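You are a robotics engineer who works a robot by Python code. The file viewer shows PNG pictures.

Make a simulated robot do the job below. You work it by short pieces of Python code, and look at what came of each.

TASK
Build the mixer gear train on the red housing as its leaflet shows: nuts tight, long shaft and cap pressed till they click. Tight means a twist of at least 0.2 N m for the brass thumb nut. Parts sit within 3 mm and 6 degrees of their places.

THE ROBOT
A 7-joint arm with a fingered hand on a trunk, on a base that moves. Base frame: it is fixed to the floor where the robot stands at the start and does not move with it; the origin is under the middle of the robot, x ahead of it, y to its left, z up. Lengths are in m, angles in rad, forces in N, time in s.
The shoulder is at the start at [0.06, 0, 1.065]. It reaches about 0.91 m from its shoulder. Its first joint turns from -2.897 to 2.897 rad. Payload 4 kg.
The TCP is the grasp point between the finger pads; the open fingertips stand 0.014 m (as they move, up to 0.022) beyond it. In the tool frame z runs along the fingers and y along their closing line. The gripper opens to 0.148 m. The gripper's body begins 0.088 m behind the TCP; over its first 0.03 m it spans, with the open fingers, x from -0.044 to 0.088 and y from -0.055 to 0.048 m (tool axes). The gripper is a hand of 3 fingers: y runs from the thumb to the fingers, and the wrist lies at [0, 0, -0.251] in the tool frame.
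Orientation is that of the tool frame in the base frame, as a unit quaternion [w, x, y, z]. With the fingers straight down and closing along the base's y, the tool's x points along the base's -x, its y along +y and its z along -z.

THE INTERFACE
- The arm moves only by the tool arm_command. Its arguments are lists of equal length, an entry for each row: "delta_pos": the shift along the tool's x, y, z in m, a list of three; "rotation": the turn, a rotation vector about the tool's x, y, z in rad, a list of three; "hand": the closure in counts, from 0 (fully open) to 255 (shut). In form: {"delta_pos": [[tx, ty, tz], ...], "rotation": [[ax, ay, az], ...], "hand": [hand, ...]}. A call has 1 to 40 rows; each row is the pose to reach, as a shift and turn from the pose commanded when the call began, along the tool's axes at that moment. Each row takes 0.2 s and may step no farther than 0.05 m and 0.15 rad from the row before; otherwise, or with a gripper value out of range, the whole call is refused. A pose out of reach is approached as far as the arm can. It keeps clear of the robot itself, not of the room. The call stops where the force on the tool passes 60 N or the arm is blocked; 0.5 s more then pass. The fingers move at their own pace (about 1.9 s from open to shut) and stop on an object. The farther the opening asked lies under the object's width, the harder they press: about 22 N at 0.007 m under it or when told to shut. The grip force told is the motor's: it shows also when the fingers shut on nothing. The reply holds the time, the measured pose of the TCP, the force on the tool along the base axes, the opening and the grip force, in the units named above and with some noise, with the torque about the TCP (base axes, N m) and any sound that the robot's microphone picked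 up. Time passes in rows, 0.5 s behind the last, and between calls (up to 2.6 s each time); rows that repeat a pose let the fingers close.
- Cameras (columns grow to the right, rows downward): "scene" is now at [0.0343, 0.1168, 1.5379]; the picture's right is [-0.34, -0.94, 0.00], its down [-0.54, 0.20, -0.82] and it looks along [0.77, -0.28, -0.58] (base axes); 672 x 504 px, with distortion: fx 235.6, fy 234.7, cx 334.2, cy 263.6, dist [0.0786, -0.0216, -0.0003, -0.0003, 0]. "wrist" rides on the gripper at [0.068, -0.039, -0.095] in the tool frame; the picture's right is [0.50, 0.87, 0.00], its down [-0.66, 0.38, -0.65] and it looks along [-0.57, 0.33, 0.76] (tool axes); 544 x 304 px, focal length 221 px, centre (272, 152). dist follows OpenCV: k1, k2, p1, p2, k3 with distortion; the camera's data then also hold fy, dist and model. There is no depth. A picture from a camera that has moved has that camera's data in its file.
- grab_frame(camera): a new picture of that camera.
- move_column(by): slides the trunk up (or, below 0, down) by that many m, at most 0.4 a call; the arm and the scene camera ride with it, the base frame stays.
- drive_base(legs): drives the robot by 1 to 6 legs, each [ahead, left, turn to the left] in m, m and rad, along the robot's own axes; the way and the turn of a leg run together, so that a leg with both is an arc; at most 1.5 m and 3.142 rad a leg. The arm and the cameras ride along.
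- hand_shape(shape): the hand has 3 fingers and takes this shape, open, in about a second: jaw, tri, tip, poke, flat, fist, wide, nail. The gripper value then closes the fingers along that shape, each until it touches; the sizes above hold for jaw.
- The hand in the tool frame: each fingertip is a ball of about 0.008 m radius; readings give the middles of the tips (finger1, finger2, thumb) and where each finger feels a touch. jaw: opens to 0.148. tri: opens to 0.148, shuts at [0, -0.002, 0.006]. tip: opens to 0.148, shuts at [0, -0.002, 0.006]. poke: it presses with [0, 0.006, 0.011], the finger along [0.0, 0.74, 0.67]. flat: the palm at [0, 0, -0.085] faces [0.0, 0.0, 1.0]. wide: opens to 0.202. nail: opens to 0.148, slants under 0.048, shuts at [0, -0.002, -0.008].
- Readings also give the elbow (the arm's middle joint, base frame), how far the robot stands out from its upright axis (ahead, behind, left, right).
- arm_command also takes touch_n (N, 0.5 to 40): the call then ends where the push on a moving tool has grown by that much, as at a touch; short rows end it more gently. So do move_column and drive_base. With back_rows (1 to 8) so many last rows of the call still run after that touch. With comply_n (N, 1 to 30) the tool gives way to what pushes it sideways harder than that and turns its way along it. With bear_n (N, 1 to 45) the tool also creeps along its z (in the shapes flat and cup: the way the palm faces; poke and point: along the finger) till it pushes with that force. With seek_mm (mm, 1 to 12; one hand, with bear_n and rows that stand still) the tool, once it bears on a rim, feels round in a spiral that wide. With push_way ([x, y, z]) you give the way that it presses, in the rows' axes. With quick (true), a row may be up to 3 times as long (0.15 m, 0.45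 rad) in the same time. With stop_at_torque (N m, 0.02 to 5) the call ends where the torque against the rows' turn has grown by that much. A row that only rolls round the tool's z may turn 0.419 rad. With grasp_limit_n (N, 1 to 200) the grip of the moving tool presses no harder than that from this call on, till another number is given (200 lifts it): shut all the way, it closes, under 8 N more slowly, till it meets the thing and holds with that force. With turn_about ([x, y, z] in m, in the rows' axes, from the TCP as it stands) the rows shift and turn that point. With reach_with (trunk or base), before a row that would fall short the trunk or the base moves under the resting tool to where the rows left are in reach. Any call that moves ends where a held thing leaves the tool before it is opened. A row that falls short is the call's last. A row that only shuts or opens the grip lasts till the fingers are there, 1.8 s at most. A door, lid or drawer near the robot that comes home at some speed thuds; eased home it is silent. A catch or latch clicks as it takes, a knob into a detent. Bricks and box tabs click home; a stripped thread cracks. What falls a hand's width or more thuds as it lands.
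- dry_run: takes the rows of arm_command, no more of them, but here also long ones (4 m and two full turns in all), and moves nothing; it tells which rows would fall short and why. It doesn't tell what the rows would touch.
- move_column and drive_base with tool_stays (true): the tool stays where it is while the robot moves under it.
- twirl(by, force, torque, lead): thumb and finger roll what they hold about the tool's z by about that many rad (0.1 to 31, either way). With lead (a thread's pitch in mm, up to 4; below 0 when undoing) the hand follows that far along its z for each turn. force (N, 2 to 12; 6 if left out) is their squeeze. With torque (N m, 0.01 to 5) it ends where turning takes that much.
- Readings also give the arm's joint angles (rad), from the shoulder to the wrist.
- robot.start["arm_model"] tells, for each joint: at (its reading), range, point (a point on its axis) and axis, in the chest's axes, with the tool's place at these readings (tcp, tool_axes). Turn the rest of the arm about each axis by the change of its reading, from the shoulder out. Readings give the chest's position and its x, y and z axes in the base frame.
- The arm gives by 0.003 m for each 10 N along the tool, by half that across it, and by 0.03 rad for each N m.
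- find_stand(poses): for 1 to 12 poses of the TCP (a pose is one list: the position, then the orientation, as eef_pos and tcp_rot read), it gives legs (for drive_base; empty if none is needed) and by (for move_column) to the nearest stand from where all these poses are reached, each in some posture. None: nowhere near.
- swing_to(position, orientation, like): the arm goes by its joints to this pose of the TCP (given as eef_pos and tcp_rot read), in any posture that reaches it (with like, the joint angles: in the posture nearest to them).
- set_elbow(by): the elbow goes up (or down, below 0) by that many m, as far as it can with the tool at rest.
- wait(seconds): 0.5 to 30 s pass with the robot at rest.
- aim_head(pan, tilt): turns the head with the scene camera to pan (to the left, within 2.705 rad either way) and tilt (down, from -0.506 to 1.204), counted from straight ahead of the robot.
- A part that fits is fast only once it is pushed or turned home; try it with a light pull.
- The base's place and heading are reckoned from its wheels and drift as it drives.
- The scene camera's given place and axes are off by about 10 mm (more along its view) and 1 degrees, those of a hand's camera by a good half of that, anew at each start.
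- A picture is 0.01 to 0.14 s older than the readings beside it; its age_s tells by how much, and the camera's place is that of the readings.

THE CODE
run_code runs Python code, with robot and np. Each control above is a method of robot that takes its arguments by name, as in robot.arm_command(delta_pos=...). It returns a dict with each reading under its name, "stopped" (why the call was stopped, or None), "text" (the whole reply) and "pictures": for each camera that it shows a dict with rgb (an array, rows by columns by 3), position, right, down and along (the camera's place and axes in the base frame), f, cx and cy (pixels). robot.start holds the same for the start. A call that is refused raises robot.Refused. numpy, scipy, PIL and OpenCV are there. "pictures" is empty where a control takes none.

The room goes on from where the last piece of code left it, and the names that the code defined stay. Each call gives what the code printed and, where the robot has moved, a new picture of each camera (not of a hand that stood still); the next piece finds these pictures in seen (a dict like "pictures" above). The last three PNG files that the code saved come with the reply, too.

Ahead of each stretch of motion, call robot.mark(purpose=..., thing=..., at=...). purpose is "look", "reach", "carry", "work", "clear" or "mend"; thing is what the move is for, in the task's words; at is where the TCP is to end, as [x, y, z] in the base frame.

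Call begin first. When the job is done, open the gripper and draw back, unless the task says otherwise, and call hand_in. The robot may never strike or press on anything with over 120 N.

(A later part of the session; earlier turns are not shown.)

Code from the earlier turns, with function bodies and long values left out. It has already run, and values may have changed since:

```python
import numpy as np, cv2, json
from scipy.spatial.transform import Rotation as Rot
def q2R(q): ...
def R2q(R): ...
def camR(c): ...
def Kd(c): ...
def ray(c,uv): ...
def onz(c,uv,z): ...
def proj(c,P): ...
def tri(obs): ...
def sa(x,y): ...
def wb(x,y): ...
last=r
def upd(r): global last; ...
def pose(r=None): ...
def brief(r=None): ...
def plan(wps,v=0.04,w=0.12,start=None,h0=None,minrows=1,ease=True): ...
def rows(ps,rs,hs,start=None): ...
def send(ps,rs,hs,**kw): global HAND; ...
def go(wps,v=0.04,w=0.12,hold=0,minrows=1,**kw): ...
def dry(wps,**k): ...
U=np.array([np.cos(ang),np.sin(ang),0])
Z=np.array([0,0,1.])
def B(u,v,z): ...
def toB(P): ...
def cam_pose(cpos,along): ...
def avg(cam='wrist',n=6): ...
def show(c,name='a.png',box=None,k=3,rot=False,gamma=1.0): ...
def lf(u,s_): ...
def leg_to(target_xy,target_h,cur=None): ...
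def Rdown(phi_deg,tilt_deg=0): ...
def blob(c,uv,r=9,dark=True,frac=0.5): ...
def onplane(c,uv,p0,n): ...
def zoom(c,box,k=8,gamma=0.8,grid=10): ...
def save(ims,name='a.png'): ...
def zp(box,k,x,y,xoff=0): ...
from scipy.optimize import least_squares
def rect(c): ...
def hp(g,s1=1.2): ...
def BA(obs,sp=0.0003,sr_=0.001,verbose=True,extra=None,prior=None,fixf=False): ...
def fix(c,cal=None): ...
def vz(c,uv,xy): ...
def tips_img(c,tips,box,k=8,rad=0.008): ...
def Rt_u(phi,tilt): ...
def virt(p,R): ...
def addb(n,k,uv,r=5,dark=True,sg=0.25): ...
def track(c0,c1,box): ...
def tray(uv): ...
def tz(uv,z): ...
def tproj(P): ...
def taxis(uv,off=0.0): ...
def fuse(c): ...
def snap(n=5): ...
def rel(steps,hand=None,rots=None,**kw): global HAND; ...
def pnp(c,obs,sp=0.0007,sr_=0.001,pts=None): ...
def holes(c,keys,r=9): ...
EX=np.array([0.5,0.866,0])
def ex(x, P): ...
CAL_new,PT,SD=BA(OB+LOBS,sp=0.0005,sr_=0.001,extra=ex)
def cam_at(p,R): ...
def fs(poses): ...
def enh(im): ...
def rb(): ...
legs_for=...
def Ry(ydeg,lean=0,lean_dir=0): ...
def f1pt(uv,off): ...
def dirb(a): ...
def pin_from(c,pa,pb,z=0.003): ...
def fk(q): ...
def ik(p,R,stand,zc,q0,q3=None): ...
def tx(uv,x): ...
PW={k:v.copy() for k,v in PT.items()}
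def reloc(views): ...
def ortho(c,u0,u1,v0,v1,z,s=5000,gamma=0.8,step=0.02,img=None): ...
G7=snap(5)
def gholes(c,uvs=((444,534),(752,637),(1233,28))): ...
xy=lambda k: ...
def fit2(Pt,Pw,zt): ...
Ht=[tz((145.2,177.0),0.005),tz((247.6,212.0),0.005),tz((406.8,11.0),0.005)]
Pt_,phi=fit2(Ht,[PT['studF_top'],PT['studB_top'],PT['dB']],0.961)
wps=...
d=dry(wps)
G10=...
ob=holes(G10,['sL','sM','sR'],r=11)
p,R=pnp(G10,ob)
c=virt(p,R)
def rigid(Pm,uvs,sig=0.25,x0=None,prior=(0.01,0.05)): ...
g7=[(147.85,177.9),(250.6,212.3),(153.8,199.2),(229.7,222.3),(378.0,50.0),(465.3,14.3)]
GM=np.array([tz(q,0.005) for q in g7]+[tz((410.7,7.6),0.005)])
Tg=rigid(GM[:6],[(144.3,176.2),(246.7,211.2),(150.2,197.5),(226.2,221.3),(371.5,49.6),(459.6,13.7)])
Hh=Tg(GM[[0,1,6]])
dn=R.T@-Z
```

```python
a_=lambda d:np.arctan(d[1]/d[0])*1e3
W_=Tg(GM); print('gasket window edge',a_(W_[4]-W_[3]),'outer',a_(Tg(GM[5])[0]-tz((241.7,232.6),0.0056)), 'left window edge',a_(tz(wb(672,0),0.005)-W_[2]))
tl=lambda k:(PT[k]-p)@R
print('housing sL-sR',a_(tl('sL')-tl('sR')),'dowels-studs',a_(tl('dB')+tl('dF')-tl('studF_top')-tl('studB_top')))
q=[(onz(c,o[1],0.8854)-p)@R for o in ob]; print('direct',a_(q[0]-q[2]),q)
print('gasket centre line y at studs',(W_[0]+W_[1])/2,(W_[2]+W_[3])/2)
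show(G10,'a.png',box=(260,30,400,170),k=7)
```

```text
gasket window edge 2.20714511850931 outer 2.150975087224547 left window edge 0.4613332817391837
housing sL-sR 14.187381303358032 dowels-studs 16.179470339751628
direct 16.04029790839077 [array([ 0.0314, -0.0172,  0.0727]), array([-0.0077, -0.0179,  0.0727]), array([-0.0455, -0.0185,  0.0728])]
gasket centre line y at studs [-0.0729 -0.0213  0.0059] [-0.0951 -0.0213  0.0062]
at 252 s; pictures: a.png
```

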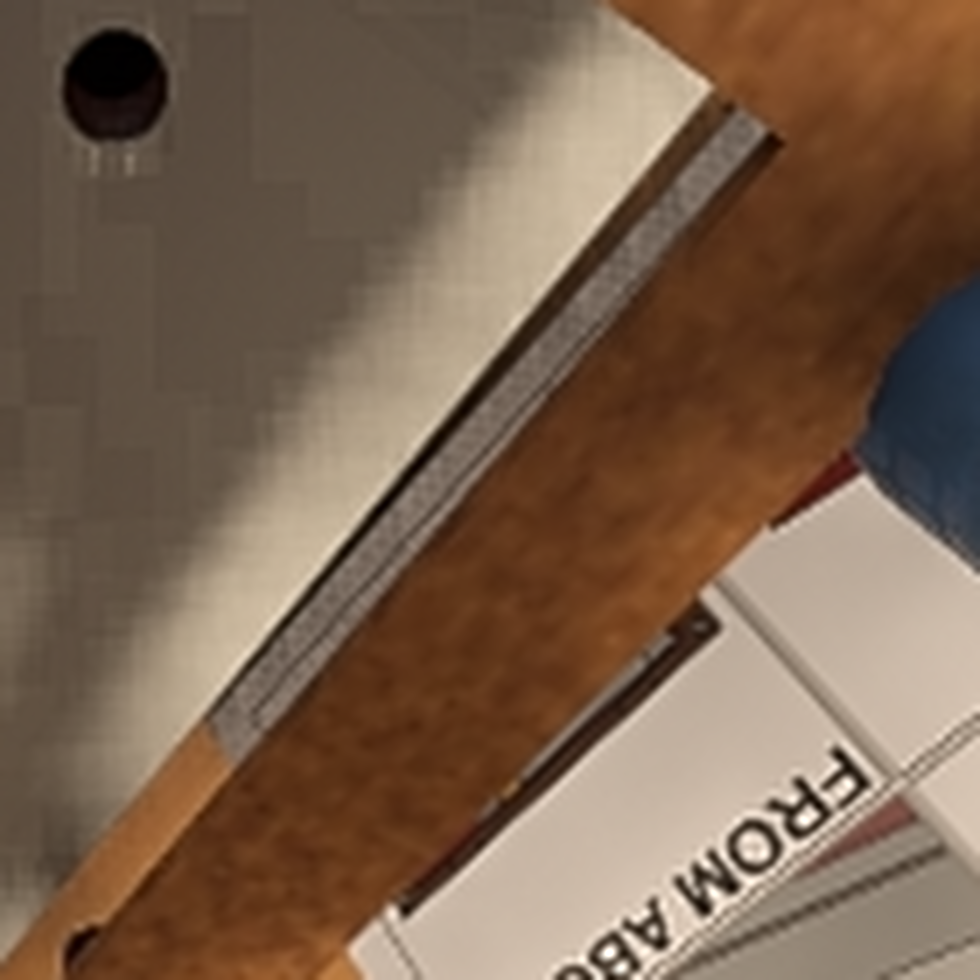

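```python
s=np.array([0.0004,0.0033,0])
rel([s*0.6+dn*0.002,s+dn*0.0035,s+dn*0.005],rots=[[0,0,0.009],[0,0,0.015],[0,0,0.015]],touch_n=2)
G11=snap(5)
ob=holes(G11,['sL','sM','sR'],r=11);p,R=pnp(G11,ob);c=virt(p,R)
for k in ['studF_top','studB_top']: print(k,proj(c,PT[k]),(PT[k]-p)@R)
save([zoom(G11,(130,155,175,205),16,0.8,5),zoom(G11,(220,180,270,235),16,0.8,5)],'a.png')
```

```text
t 253.1 pos [0.6785, -0.346, 0.9539] F [0.3, -0.5, -0.2] T [0.02, 0.02, -0.02] w 0.1349 gf 7.4 stop None
   | touch: [[0.0597, 0.0298, 0.0068], [-0.0601, 0.0295, 0.0068], [-0.0001, -0.0709, 0.0071]]
   | joints allow a turn about the tool's z of: [3.665, -4.363]
pnp corr [-0.3729 -0.2238  0.0486 -0.0441  0.0287 -0.0528] res [[0.03, -0.01], [-0.02, -0.03], [-0.02, 0.03]]
studF_top [[147.2275 172.2315]] [-0.0725 -0.06    0.0103]
studB_top [[248.4018 206.014 ]] [-0.0719  0.0183  0.0101]
at 253 s; pictures: scene, wrist, a.png
```

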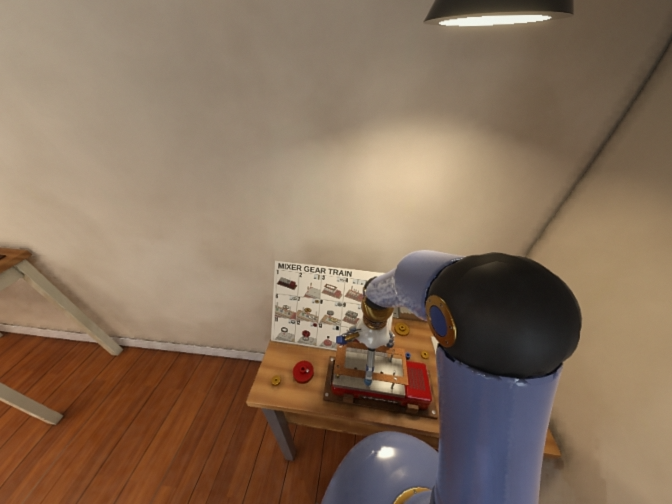

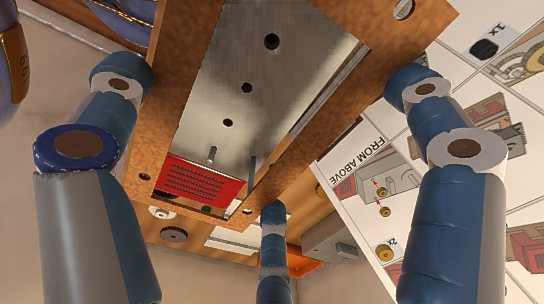

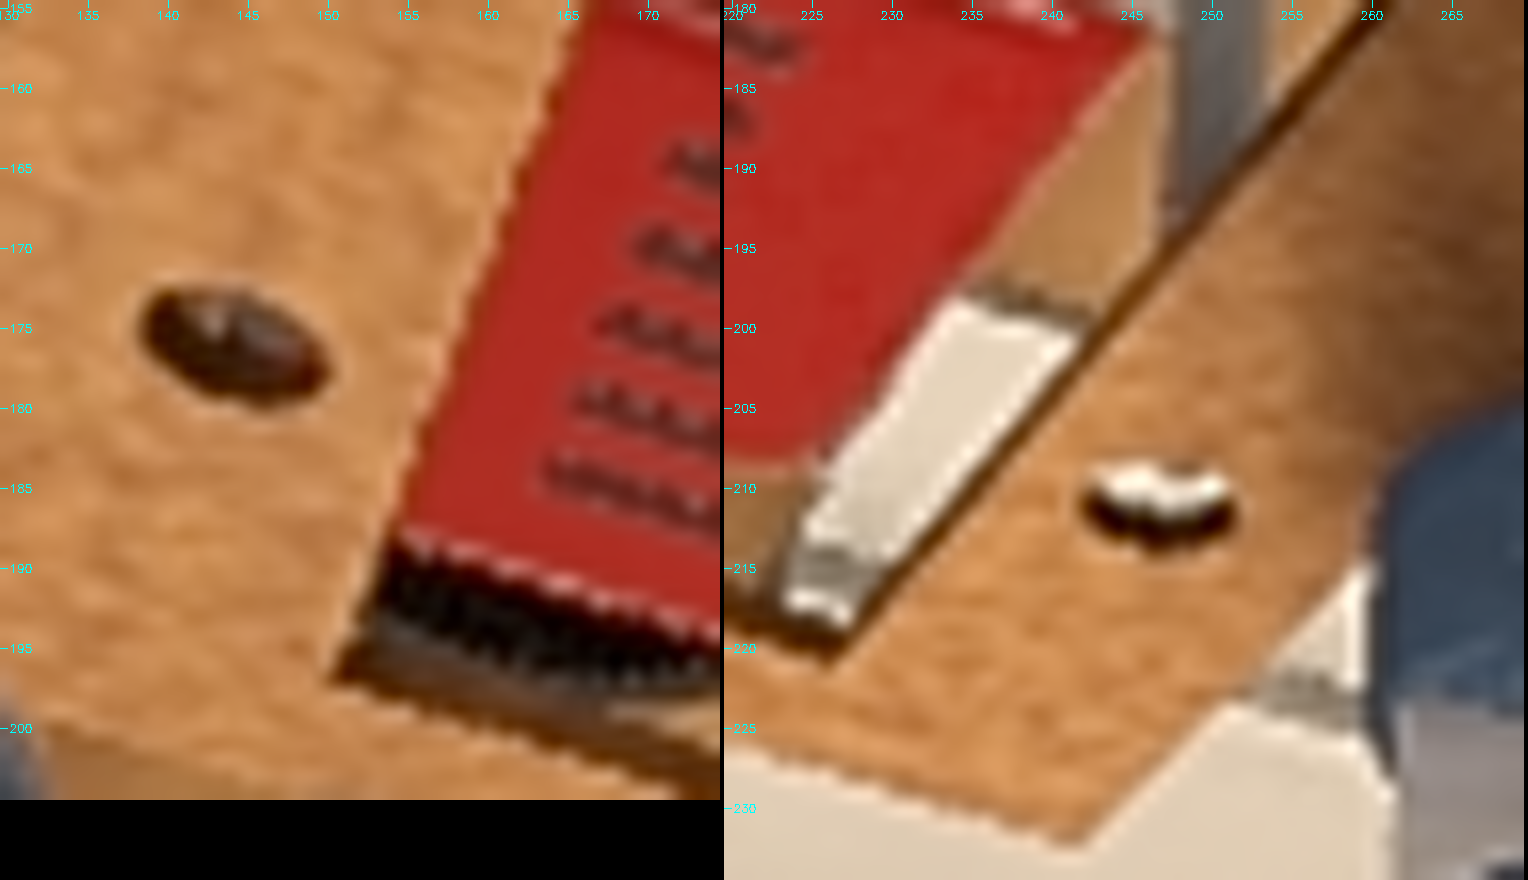

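```python
dn=R.T@-Z; s=np.array([0.0004,0.0003,0])
rel([s+dn*d for d in (0.001,0.0025,0.004,0.0055,0.007,0.009,0.012)],touch_n=1.8)
G12=snap(5)
ob=holes(G12,['sL','sM','sR'],r=11);p,R=pnp(G12,ob);c=virt(p,R)
for k in ['studF_top','studB_top']: print(k,proj(c,PT[k]),(PT[k]-p)@R)
save([zoom(G12,(130,155,175,205),16,0.8,5),zoom(G12,(220,180,270,235),16,0.8,5)],'a.png')
```

```text
t 255.0 pos [0.6773, -0.3445, 0.9421] F [0.1, 0.8, 0.7] T [-0.02, 0.01, -0.01] w 0.1339 gf 6.8 stop None
   | touch: [[0.0599, 0.0288, 0.0072], [-0.0608, 0.028, 0.0063], [-0.0004, -0.0711, 0.006]]
   | joints allow a turn about the tool's z of: [3.665, -4.363]
pnp corr [ 0.4486 -1.3964  0.3107 -0.1888 -0.0812  0.1673] res [[-0.05, -0.01], [-0.07, -0.02], [0.04, 0.06]]
studF_top [[138.8425 185.7788]] [-0.0728 -0.0603 -0.0019]
studB_top [[246.6641 219.3426]] [-0.0722  0.018  -0.0021]
at 255 s; pictures: scene, wrist, a.png
```

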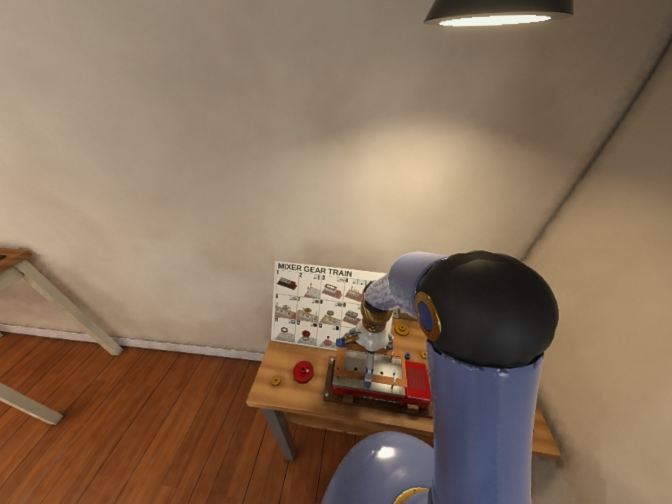

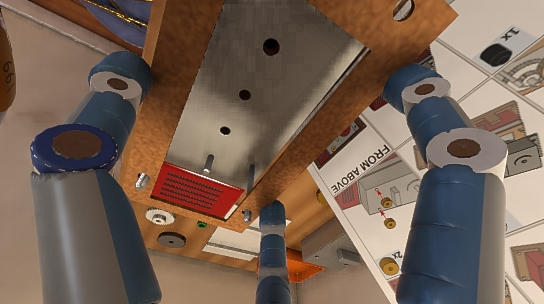

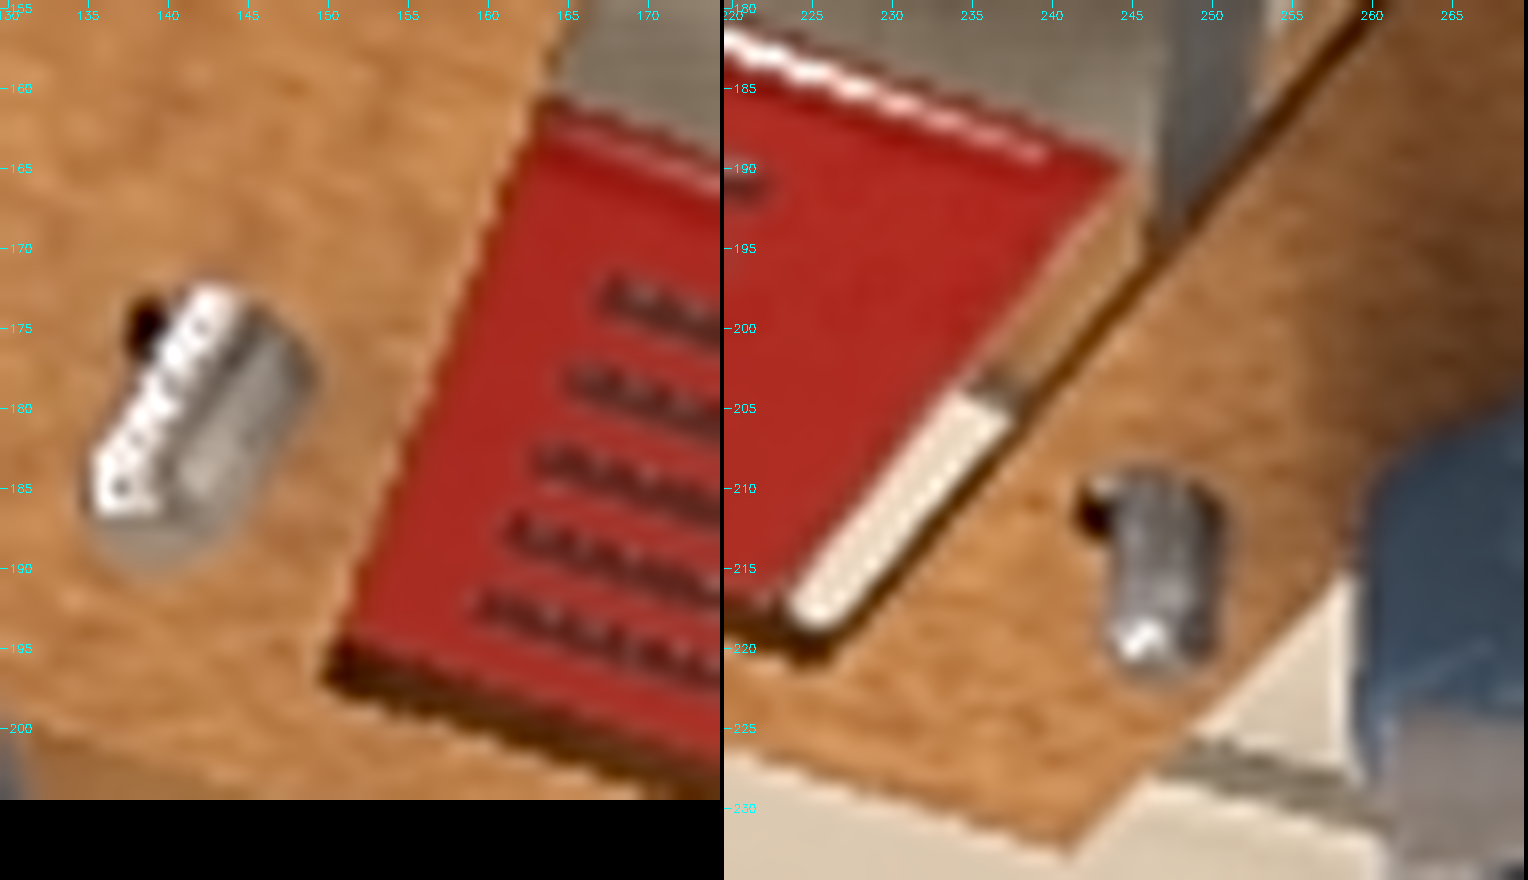

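```python
dn=R.T@-Z; s=EX*0.0003
rel([s+dn*d for d in (0.004,0.009,0.014,0.019,0.024,0.029,0.033)],touch_n=3)
G13=snap(5)
ob=holes(G13,['sL','sM','sR'],r=13);p,R=pnp(G13,ob);c=virt(p,R)
for k in ['dB','dF']: print(k,proj(c,PT[k]+Z*0.013),(PT[k]+Z*0.013-p)@R)
show(G13,'a.png',k=3)
save([zoom(G13,(360,0,470,60),10,0.8,5)],'b.png')
```

```text
t 256.8 pos [0.6787, -0.3445, 0.9092] F [-0.8, -0.3, -0.9] T [0.0, 0.03, 0.0] w 0.1339 gf 6.9 stop None
   | touch: [[0.0598, 0.0289, 0.007], [-0.061, 0.0274, 0.0066], [0.0001, -0.0709, 0.0075]]
   | joints allow a turn about the tool's z of: [3.665, -4.363]
pnp corr [-0.8694 -1.0512  0.5283 -0.1399 -0.1014  0.1893] res [[-0.03, -0.13], [-0.02, 0.06], [0.01, 0.09]]
dB [[397.121    4.1945]] [0.0818 0.0088 0.0108]
dF [[ 269.3088 -110.7058]] [ 0.0817 -0.0512  0.0103]
at 257 s; pictures: scene, wrist, a.png, b.png
```

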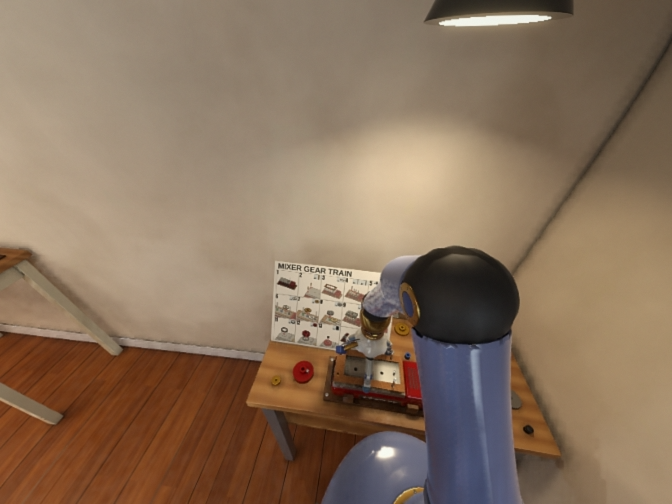

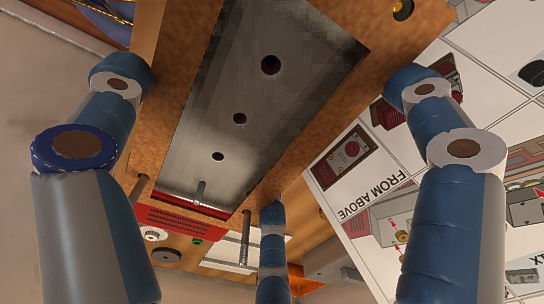

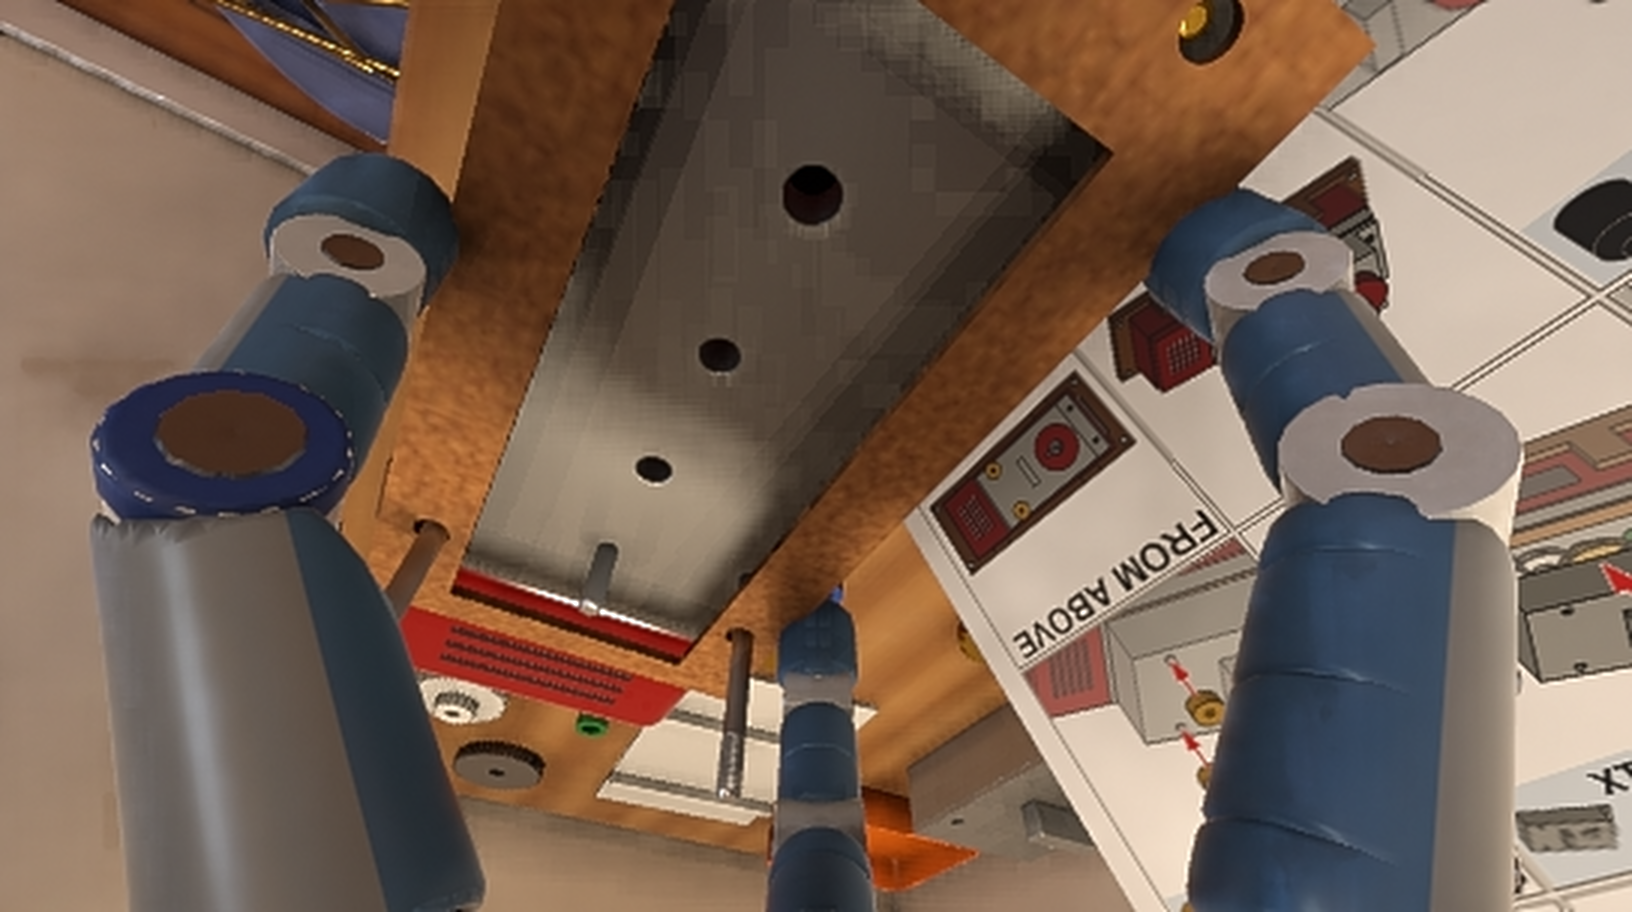

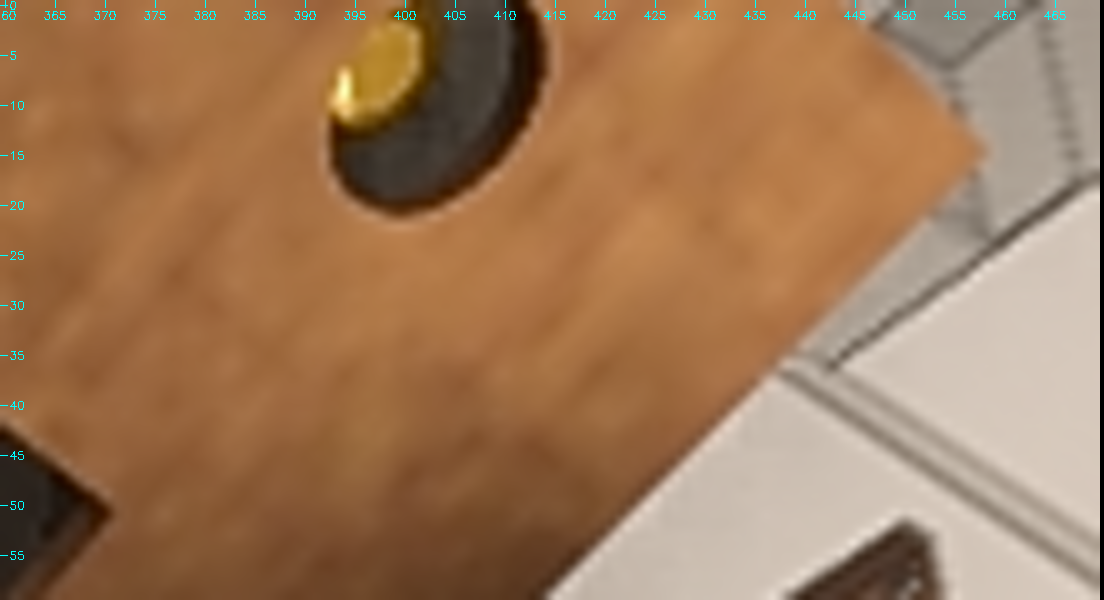

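```python
dn=R.T@-Z
rel([dn*d for d in (0.002,0.004,0.0055,0.007,0.0085,0.0095)],touch_n=2.5)
G14=snap(5)
show(G14,'a.png',k=3)
```

```text
t 258.4 pos [0.6789, -0.3452, 0.9004] F [-0.3, -0.5, -0.5] T [0.01, -0.01, 0.02] w 0.1331 gf 6.9 stop None
   | touch: [[0.0597, 0.0293, 0.0055], [-0.0603, 0.0281, 0.0065], [0.0, -0.071, 0.0073]]
   | joints allow a turn about the tool's z of: [3.665, -4.363]
at 258 s; pictures: scene, wrist, a.png
```

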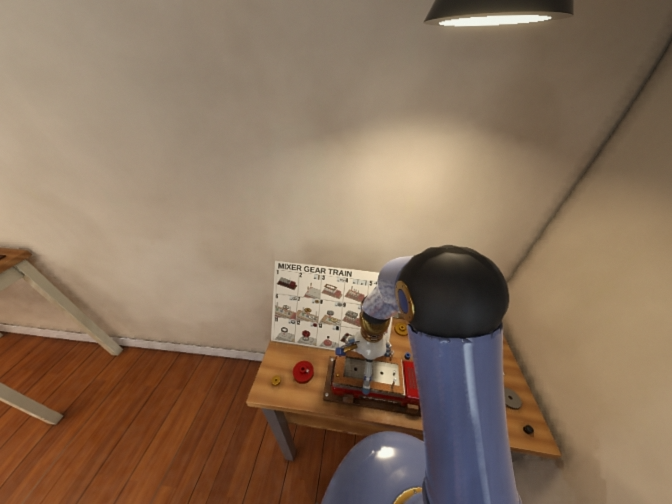

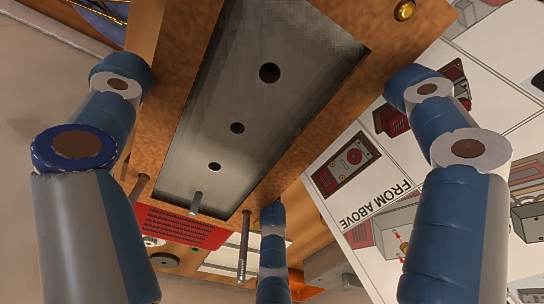

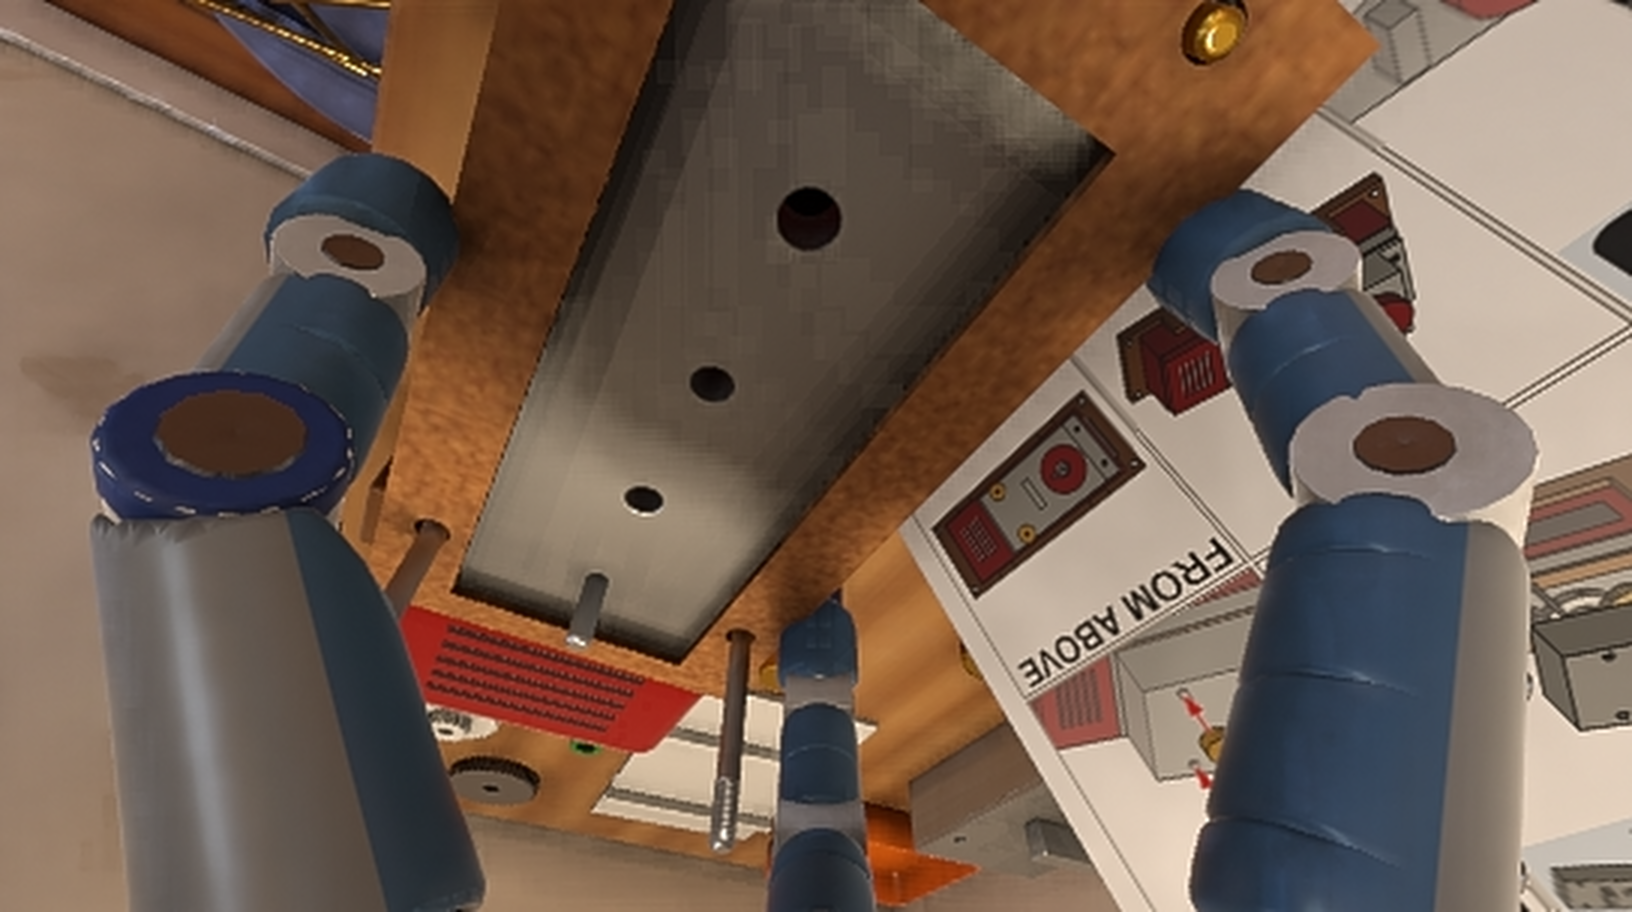

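```python
p0=pose()[0]
robot.mark(purpose='clear',thing='gasket',at=(p0+Z*0.075).tolist())
rel([dn*0,dn*0,-dn*0.004,-dn*0.02,-dn*0.05,-dn*0.075],hand=[15,0,0,0,0,0])
G15=snap(5)
show(G15,'a.png',k=3)
```

```text
t 260.7 pos [0.6792, -0.3456, 0.9759] F [-1.0, 0.0, 0.2] T [-0.01, -0.01, -0.01] w 0.1476 gf 0.1 stop None
   | joints allow a turn about the tool's z of: [3.665, -3.491]
at 261 s; pictures: scene, wrist, a.png
```

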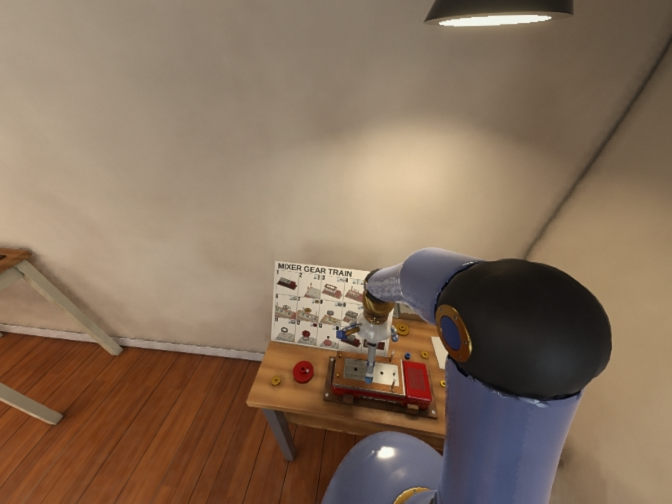

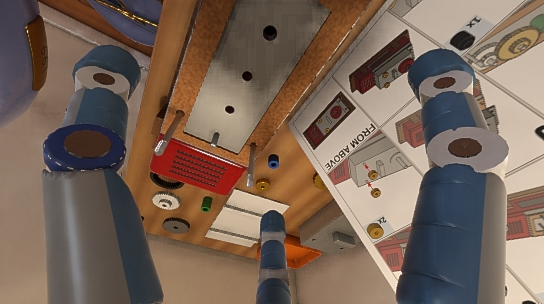

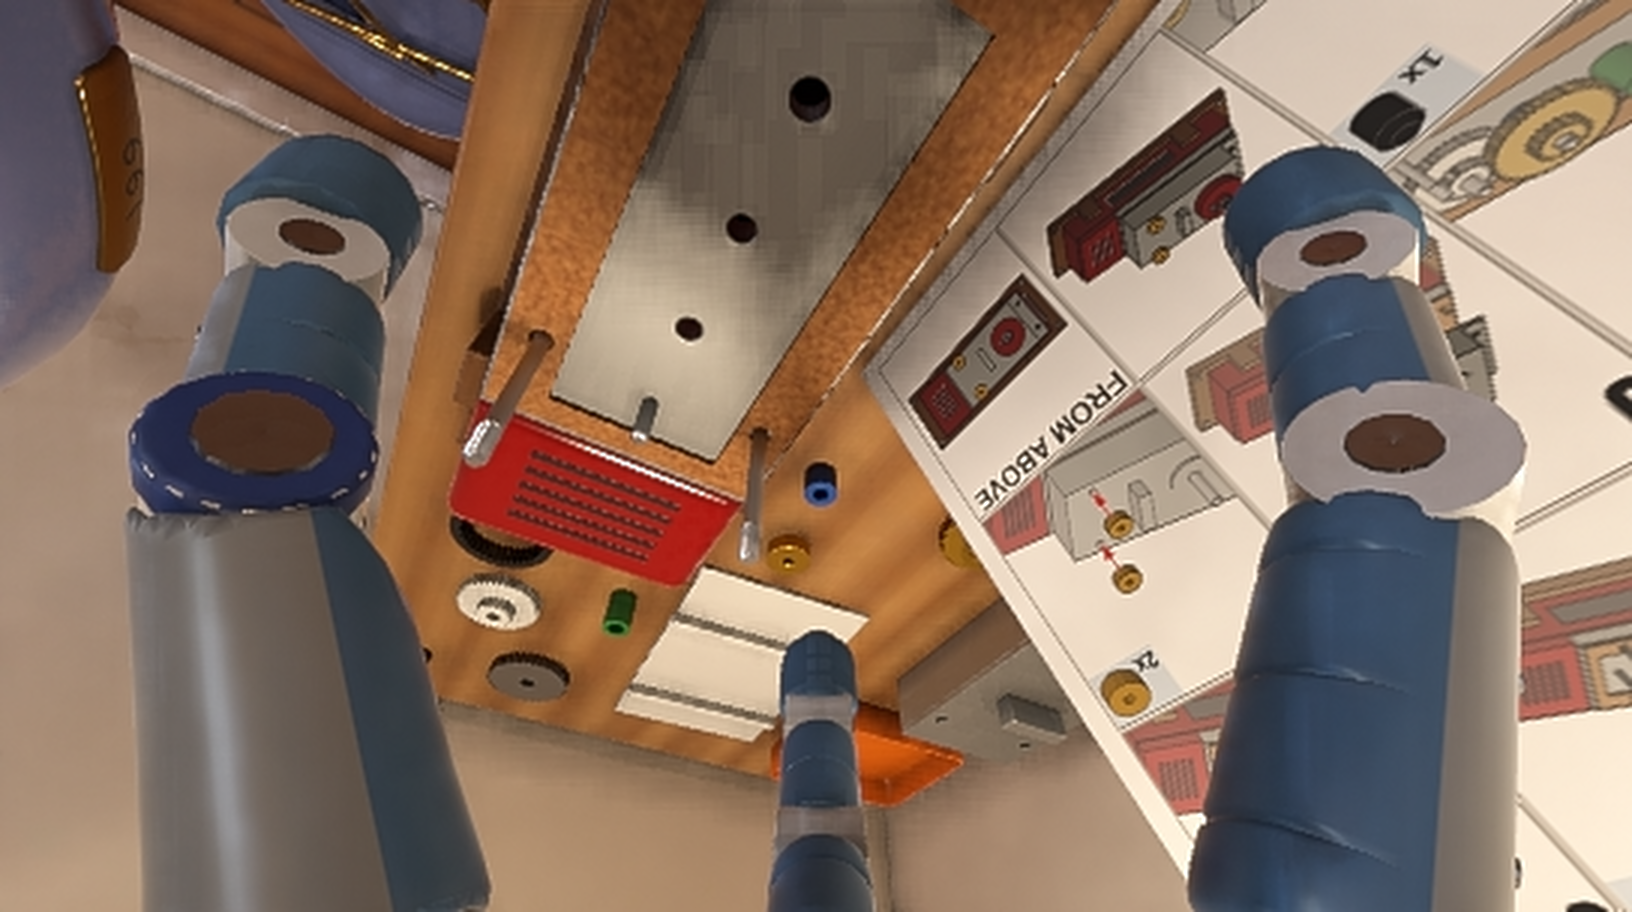

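```python
ob=holes(G15,['sL','sM','sR'],r=11);p,R=pnp(G15,ob);c=virt(p,R)
for z in (0.888,0.890,0.893):
    a,b,d=[onz(c,wb(*q),z) for q in [(550,399),(713,463),(997,36)]]
    print(z,toB(a),toB(b),toB(d),np.linalg.norm(a-b),np.linalg.norm(b-d))
print(np.linalg.norm(GM[2]-GM[3]),np.linalg.norm(GM[4]-GM[3]))
print(rb())
L=legs_for([(0.36,-0.37,75),(0.08,-0.40,0),(-0.20,-0.35,0),(-0.37,-0.15,0),(-0.37,0.13,0),(-0.288,0.147,0)]);print(np.round(L,3))
```

```text
pnp corr [-0.6689 -0.2934 -0.1823 -0.0392  0.1379  0.0178] res [[0.01, -0.08], [-0.05, 0.1], [0.03, -0.07]]
0.888 [0.4254 0.065  0.888 ] [0.4227 0.1255 0.888 ] [0.2646 0.123  0.888 ] 0.060501226760812654 0.15816314160904754
0.89 [0.4236 0.0651 0.89  ] [0.421  0.1249 0.89  ] [0.2646 0.1224 0.89  ] 0.05984315323117503 0.15644279670978267
0.893 [0.421  0.0652 0.893 ] [0.4184 0.124  0.893 ] [0.2645 0.1215 0.893 ] 0.058856042936718644 0.1538622793608852
0.06163248981875662 0.15960488118119173
(array([ 0.4496, -0.2835]), np.float64(90.61718864491385))
[[-0.097  0.078 -0.273]
 [-0.258  0.158 -1.309]
 [-0.28   0.05   0.   ]
 [-0.17   0.2    0.   ]
 [ 0.     0.28   0.   ]
 [ 0.082  0.017  0.   ]]
at 261 s; pictures: none, as the robot has not moved
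```

```python
robot.mark(purpose='reach',thing='long shaft',at=B(0.09,0.436,0.91).tolist())
go([(B(0.325,0.108,1.04),Rdown(55),40),(B(0.31,0.116,1.14),Rdown(115),140)],v=0.04,w=0.14)
L=legs_for([(0.36,-0.37,75),(0.08,-0.40,0),(-0.20,-0.35,0),(-0.37,-0.15,0),(-0.37,0.13,0),(-0.288,0.147,0)])
brief(upd(robot.drive_base(legs=L))); print(rb(),toB(pose()[0]))
print(last['text'])
```

```text
t 263.6 pos [0.6607, -0.3354, 1.1386] F [0.7, 0.4, 0.8] T [-0.01, 0.02, 0.02] w 0.0665 gf 0.1 stop None
   | joints allow a turn about the tool's z of: [4.014, -1.92]
t 275.4 pos [0.5729, -0.1016, 1.14] F [-0.7, 0.5, 0.4] T [-0.03, -0.04, -0.03] w 0.0672 gf 0.2 stop None
   | cut short: leg 2
(array([-0.2718,  0.1662]), np.float64(-1.4571290326094457)) [0.1305 0.29   1.14  ]
t: 275.4
eef_pos: [0.5729, -0.1016, 1.14]
tcp_rot: [0.0, 0.28, 0.96, 0.0]
ft_force: [-0.7, 0.5, 0.4]
torque: [-0.03, -0.04, -0.03]
gripper_width: 0.0672
gripper_force: 0.2
shape: tip
fingertips: [[0.0352, 0.021, 0.0062], [-0.0347, 0.0207, 0.0051], [0.0006, -0.0417, 0.0055]]
joint angles: [-0.51, 0.04, -0.131, 1.847, 0.009, 1.257, -1.096]
elbow: [0.2594, -0.0732, 1.4566]
trunk travel left (down, up): [-0.555, 0.035]
robot x, y, heading: [0.1563, -0.0416, -0.467]
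stands out: [0.474, 0.325, 0.336, 0.324]
chest position: [0.1531, -0.0446, 1.1194]
chest axes: [[0.8923, -0.4514, 0.0002], [0.4514, 0.8923, 0.0], [-0.0002, 0.0001, 1.0]]
head pan, tilt: [0.148, 0.698]
cut short: leg 2
at 275 s; pictures: scene, wrist
```

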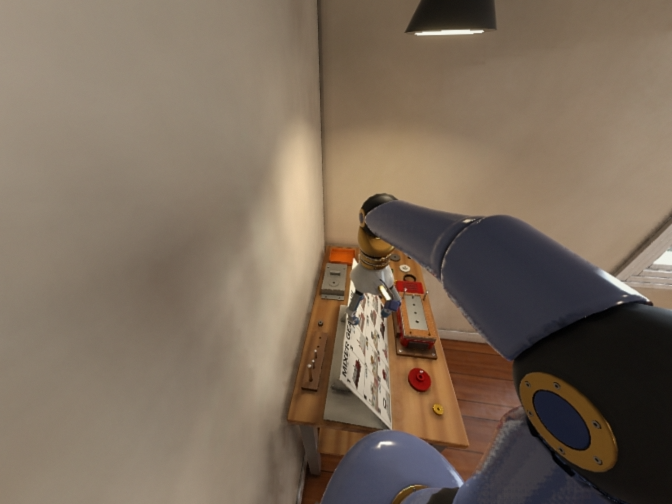

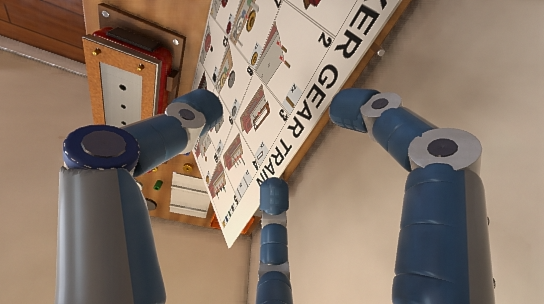

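```python
A1=snap(6);SA=avg('scene',6)
c=fix(A1)
for k in ['sL','sM','sR','dF','dB','pin','sh1top','sh2top','cF','cB']:
    if k in PW: print(k,proj(c,PW[k]),proj(c,PT[k]))
save([zoom(A1,(80,20,190,130),8,0.8)],'a.png')
save([zoom(SA,(285,310,365,410),10,0.8)],'b.png')
print(PW.keys())
```

```text
sL [[123.029   86.8596]] [[123.6187  84.7416]]
sM [[123.3542 105.9598]] [[124.3682 104.2321]]
sR [[123.6747 122.4502]] [[125.0538 121.0313]]
dF [[100.5861  49.9305]] [[100.3845  47.4039]]
dB [[143.3654  65.6438]] [[143.4849  62.6465]]
pin [[302.749  131.8638]] [[305.4373 128.3774]]
sh1top [[353.1362  68.3347]] [[356.0533  61.5737]]
sh2top [[340.5238  84.8378]] [[343.3339  78.9373]]
cF [[83.4931 35.902 ]] [[83.023  33.4049]]
cB [[158.7278  64.066 ]] [[158.8541  60.741 ]]
dict_keys(['blue', 'brass', 'cB', 'cF', 'cv1', 'cv2', 'cvb', 'dB', 'dF', 'dow1top', 'dow2base', 'dow2top', 'gray', 'lf1', 'lf10', 'lf100', 'lf101', 'lf102', 'lf103', 'lf104', 'lf105', 'lf106', 'lf107', 'lf108', 'lf109', 'lf11', 'lf110', 'lf111', 'lf112', 'lf113', 'lf12', 'lf13', 'lf14', 'lf15', 'lf16', 'lf17', 'lf18', 'lf19', 'lf2', 'lf20', 'lf21', 'lf22', 'lf23', 'lf24', 'lf25', 'lf26', 'lf27', 'lf28', 'lf29', 'lf3', 'lf30', 'lf31', 'lf32', 'lf33', 'lf34', 'lf35', 'lf36', 'lf37', 'lf38', 'lf39', 'lf4', 'lf40', 'lf41', 'lf42', 'lf43', 'lf44', 'lf45', 'lf46', 'lf47', 'lf48', 'lf49', 'lf5', 'lf50', 'lf51', 'lf52', 'lf53', 'lf54', 'lf55', 'lf56', 'lf57', 'lf58', 'lf59', 'lf6', 'lf60', 'lf61', 'lf62', 'lf63', 'lf64', 'lf65', 'lf66', 'lf67', 'lf68', 'lf69', 'lf7', 'lf70', 'lf71', 'lf72', 'lf73', 'lf74', 'lf75', 'lf76', 'lf77', 'lf78', 'lf79', 'lf8', 'lf80', 'lf81', 'lf82', 'lf83', 'lf84', 'lf85', 'lf86', 'lf87', 'lf88', 'lf89', 'lf9', 'lf90', 'lf91', 'lf92', 'lf93', 'lf94', 'lf95', 'lf96', 'lf97', 'lf98', 'lf99', 'ltr',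 'mot_top', 'nut2', 'pin', 'sL', 'sM', 'sR', 'sh1top', 'sh2top', 'studB_top', 'studF_top', 'white', 'dFtop'])
at 275 s; pictures: a.png, b.png
```

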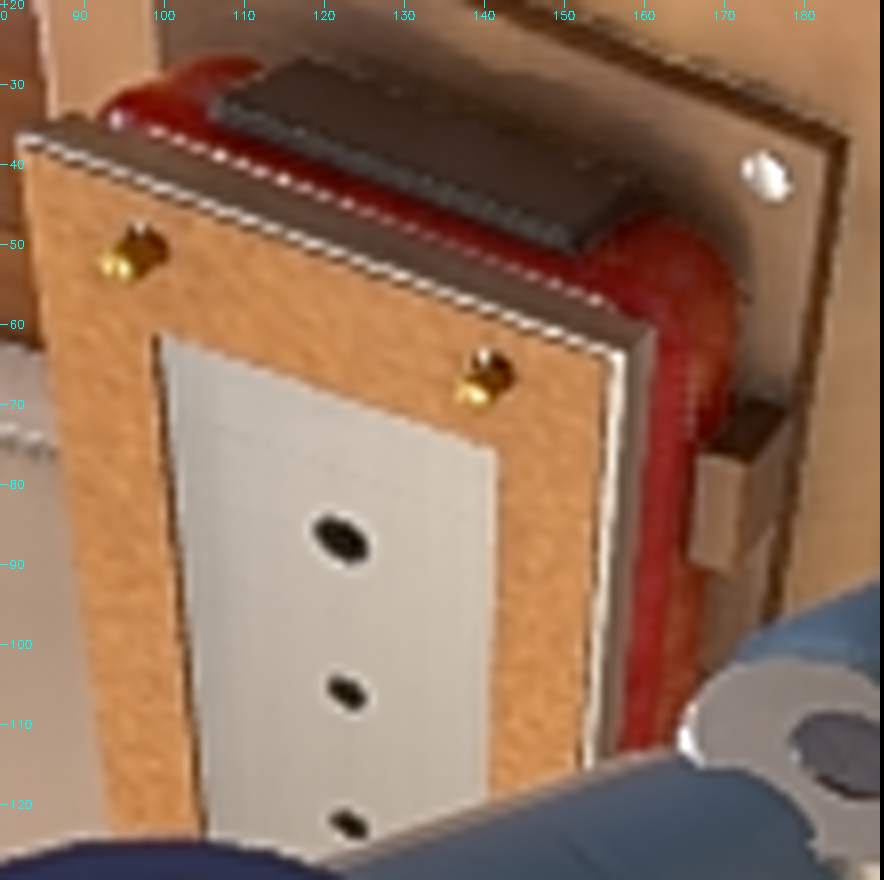

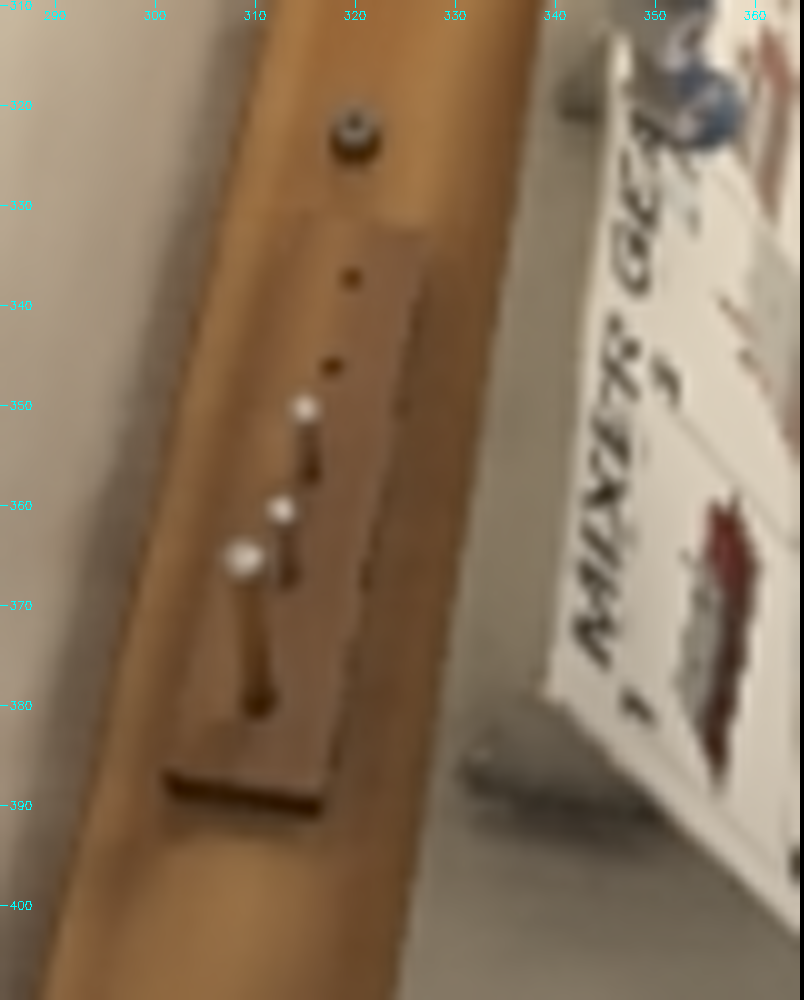

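```python
ob=[(k,blob(A1,q,6)[0],0.2) for k,q in [('sL',(122.2,86.8)),('sM',(122.8,106)),('sR',(123,122.5))]]
ob+= [('dFtop',(94.2,52.6),0.4)]
reloc([(A1,ob)])
save([zoom(A1,(355,25,410,85),14,0.8,5)],'a.png')
for k in ['sh1top','sh2top','pin','dow1top','dow2top']: print(k,toB(PT[k]))
for uv in [(309,365.3),(312.7,360.5),(315,350.3),(310.3,380),(313.4,367.6),(315.7,357),(317.7,346.2),(319.6,337.3),(320,322.3)]:
    print(uv,[toB(onz(SA,uv,z))[:2].round(4) for z in (0.8177,0.862,0.89,0.90)])
```

```text
drift [ 0.1029 -1.2626  6.849 ] views [[-0.0, 0.0, -0.07, 0.07, 0.07, -0.01]] chi [0.2, -0.2, -0.6, -0.3, 0.3, 0.0, 0.1, 0.7, -0.0, 0.0, -0.1, 0.1, 0.1, -0.0]
sh1top [0.129  0.434  0.8657]
sh2top [0.1627 0.4336 0.8617]
pin [0.3068 0.4426 0.8161]
dow1top [0.2027 0.4327 0.8364]
dow2top [0.2381 0.4319 0.8353]
(309, 365.3) [array([0.1417, 0.4566]), array([0.12 , 0.449]), array([0.1063, 0.4443]), array([0.1014, 0.4426])]
(312.7, 360.5) [array([0.1591, 0.4476]), array([0.1365, 0.4406]), array([0.1221, 0.4362]), array([0.117 , 0.4346])]
(315, 350.3) [array([0.1961, 0.4468]), array([0.1713, 0.4398]), array([0.1556, 0.4354]), array([0.15  , 0.4339])]
(310.3, 380) [array([0.0963, 0.4428]), array([0.0773, 0.436 ]), array([0.0652, 0.4318]), array([0.0609, 0.4303])]
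(313.4, 367.6) [array([0.1359, 0.4406]), array([0.1145, 0.434 ]), array([0.101 , 0.4299]), array([0.0962, 0.4284])]
(315.7, 357) [array([0.1724, 0.4399]), array([0.1489, 0.4333]), array([0.1341, 0.4292]), array([0.1288, 0.4277])]
(317.7, 346.2) [array([0.2125, 0.4402]), array([0.1867, 0.4336]), array([0.1705, 0.4295]), array([0.1646, 0.428 ])]
(319.6, 337.3) [array([0.2482, 0.4396]), array([0.2204, 0.4331]), array([0.2028, 0.4289]), array([0.1965, 0.4274])]
(320, 322.3) [array([0.3131, 0.4493]), array([0.2815, 0.4422]), array([0.2616, 0.4377]), array([0.2544, 0.4361])]
at 275 s; pictures: a.png
```

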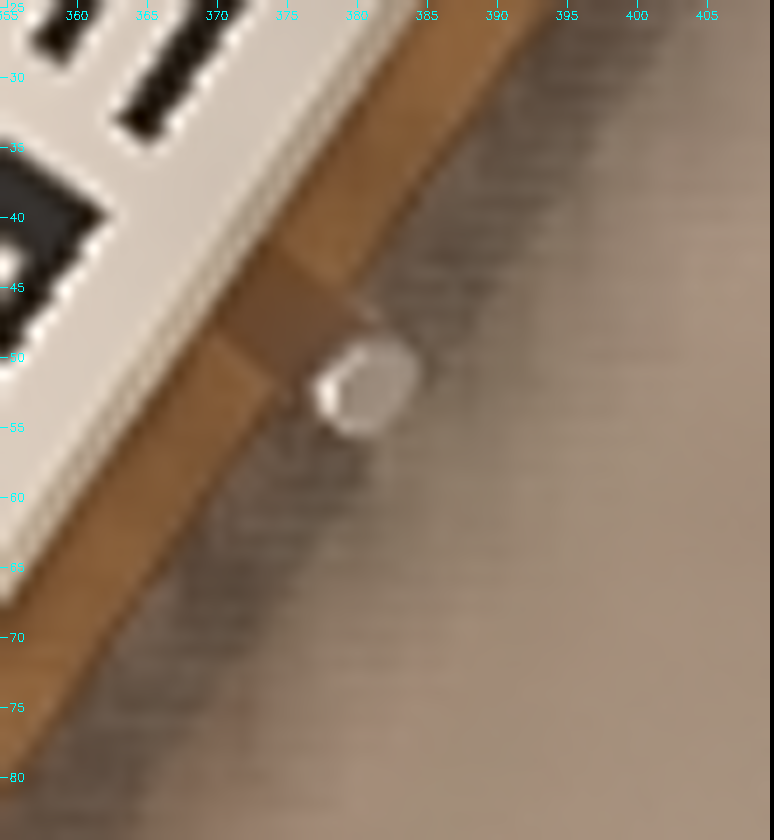

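```python
c=fix(A1)
for z in (0.89,0.90,0.91,0.92): print(toB(onz(c,(380.8,52.2),z)))
wps=[(B(0.10,0.40,1.125),Rdown(26),150),(B(0.089,0.432,1.07),Rdown(26),160),(B(0.089,0.434,0.955),Rdown(26),170)]
d=dry(wps)
if 'every row is in reach' in d['text']:
    go(wps,v=0.035,w=0.12)
    A2=snap(5); show(A2,'a.png',k=3); print(toB(last['elbow']))
```

```text
[0.09   0.4476 0.89  ]
[0.0891 0.4421 0.9   ]
[0.0882 0.4366 0.91  ]
[0.0873 0.431  0.92  ]
every row is in reach
fingertips at the last pose, as now bent (base frame): [[0.577, 0.082, 0.949], [0.639, 0.047, 0.95], [0.578, 0.01, 0.95]]
t 277.8 pos [0.5971, 0.0466, 0.9547] F [0.8, 1.0, 0.1] T [0.01, -0.04, 0.01] w 0.0499 gf 0.1 stop None
   | joints allow a turn about the tool's z of: [4.712, -3.142]
[-0.0875  0.2623  1.4207]
at 278 s; pictures: scene, wrist, a.png
```

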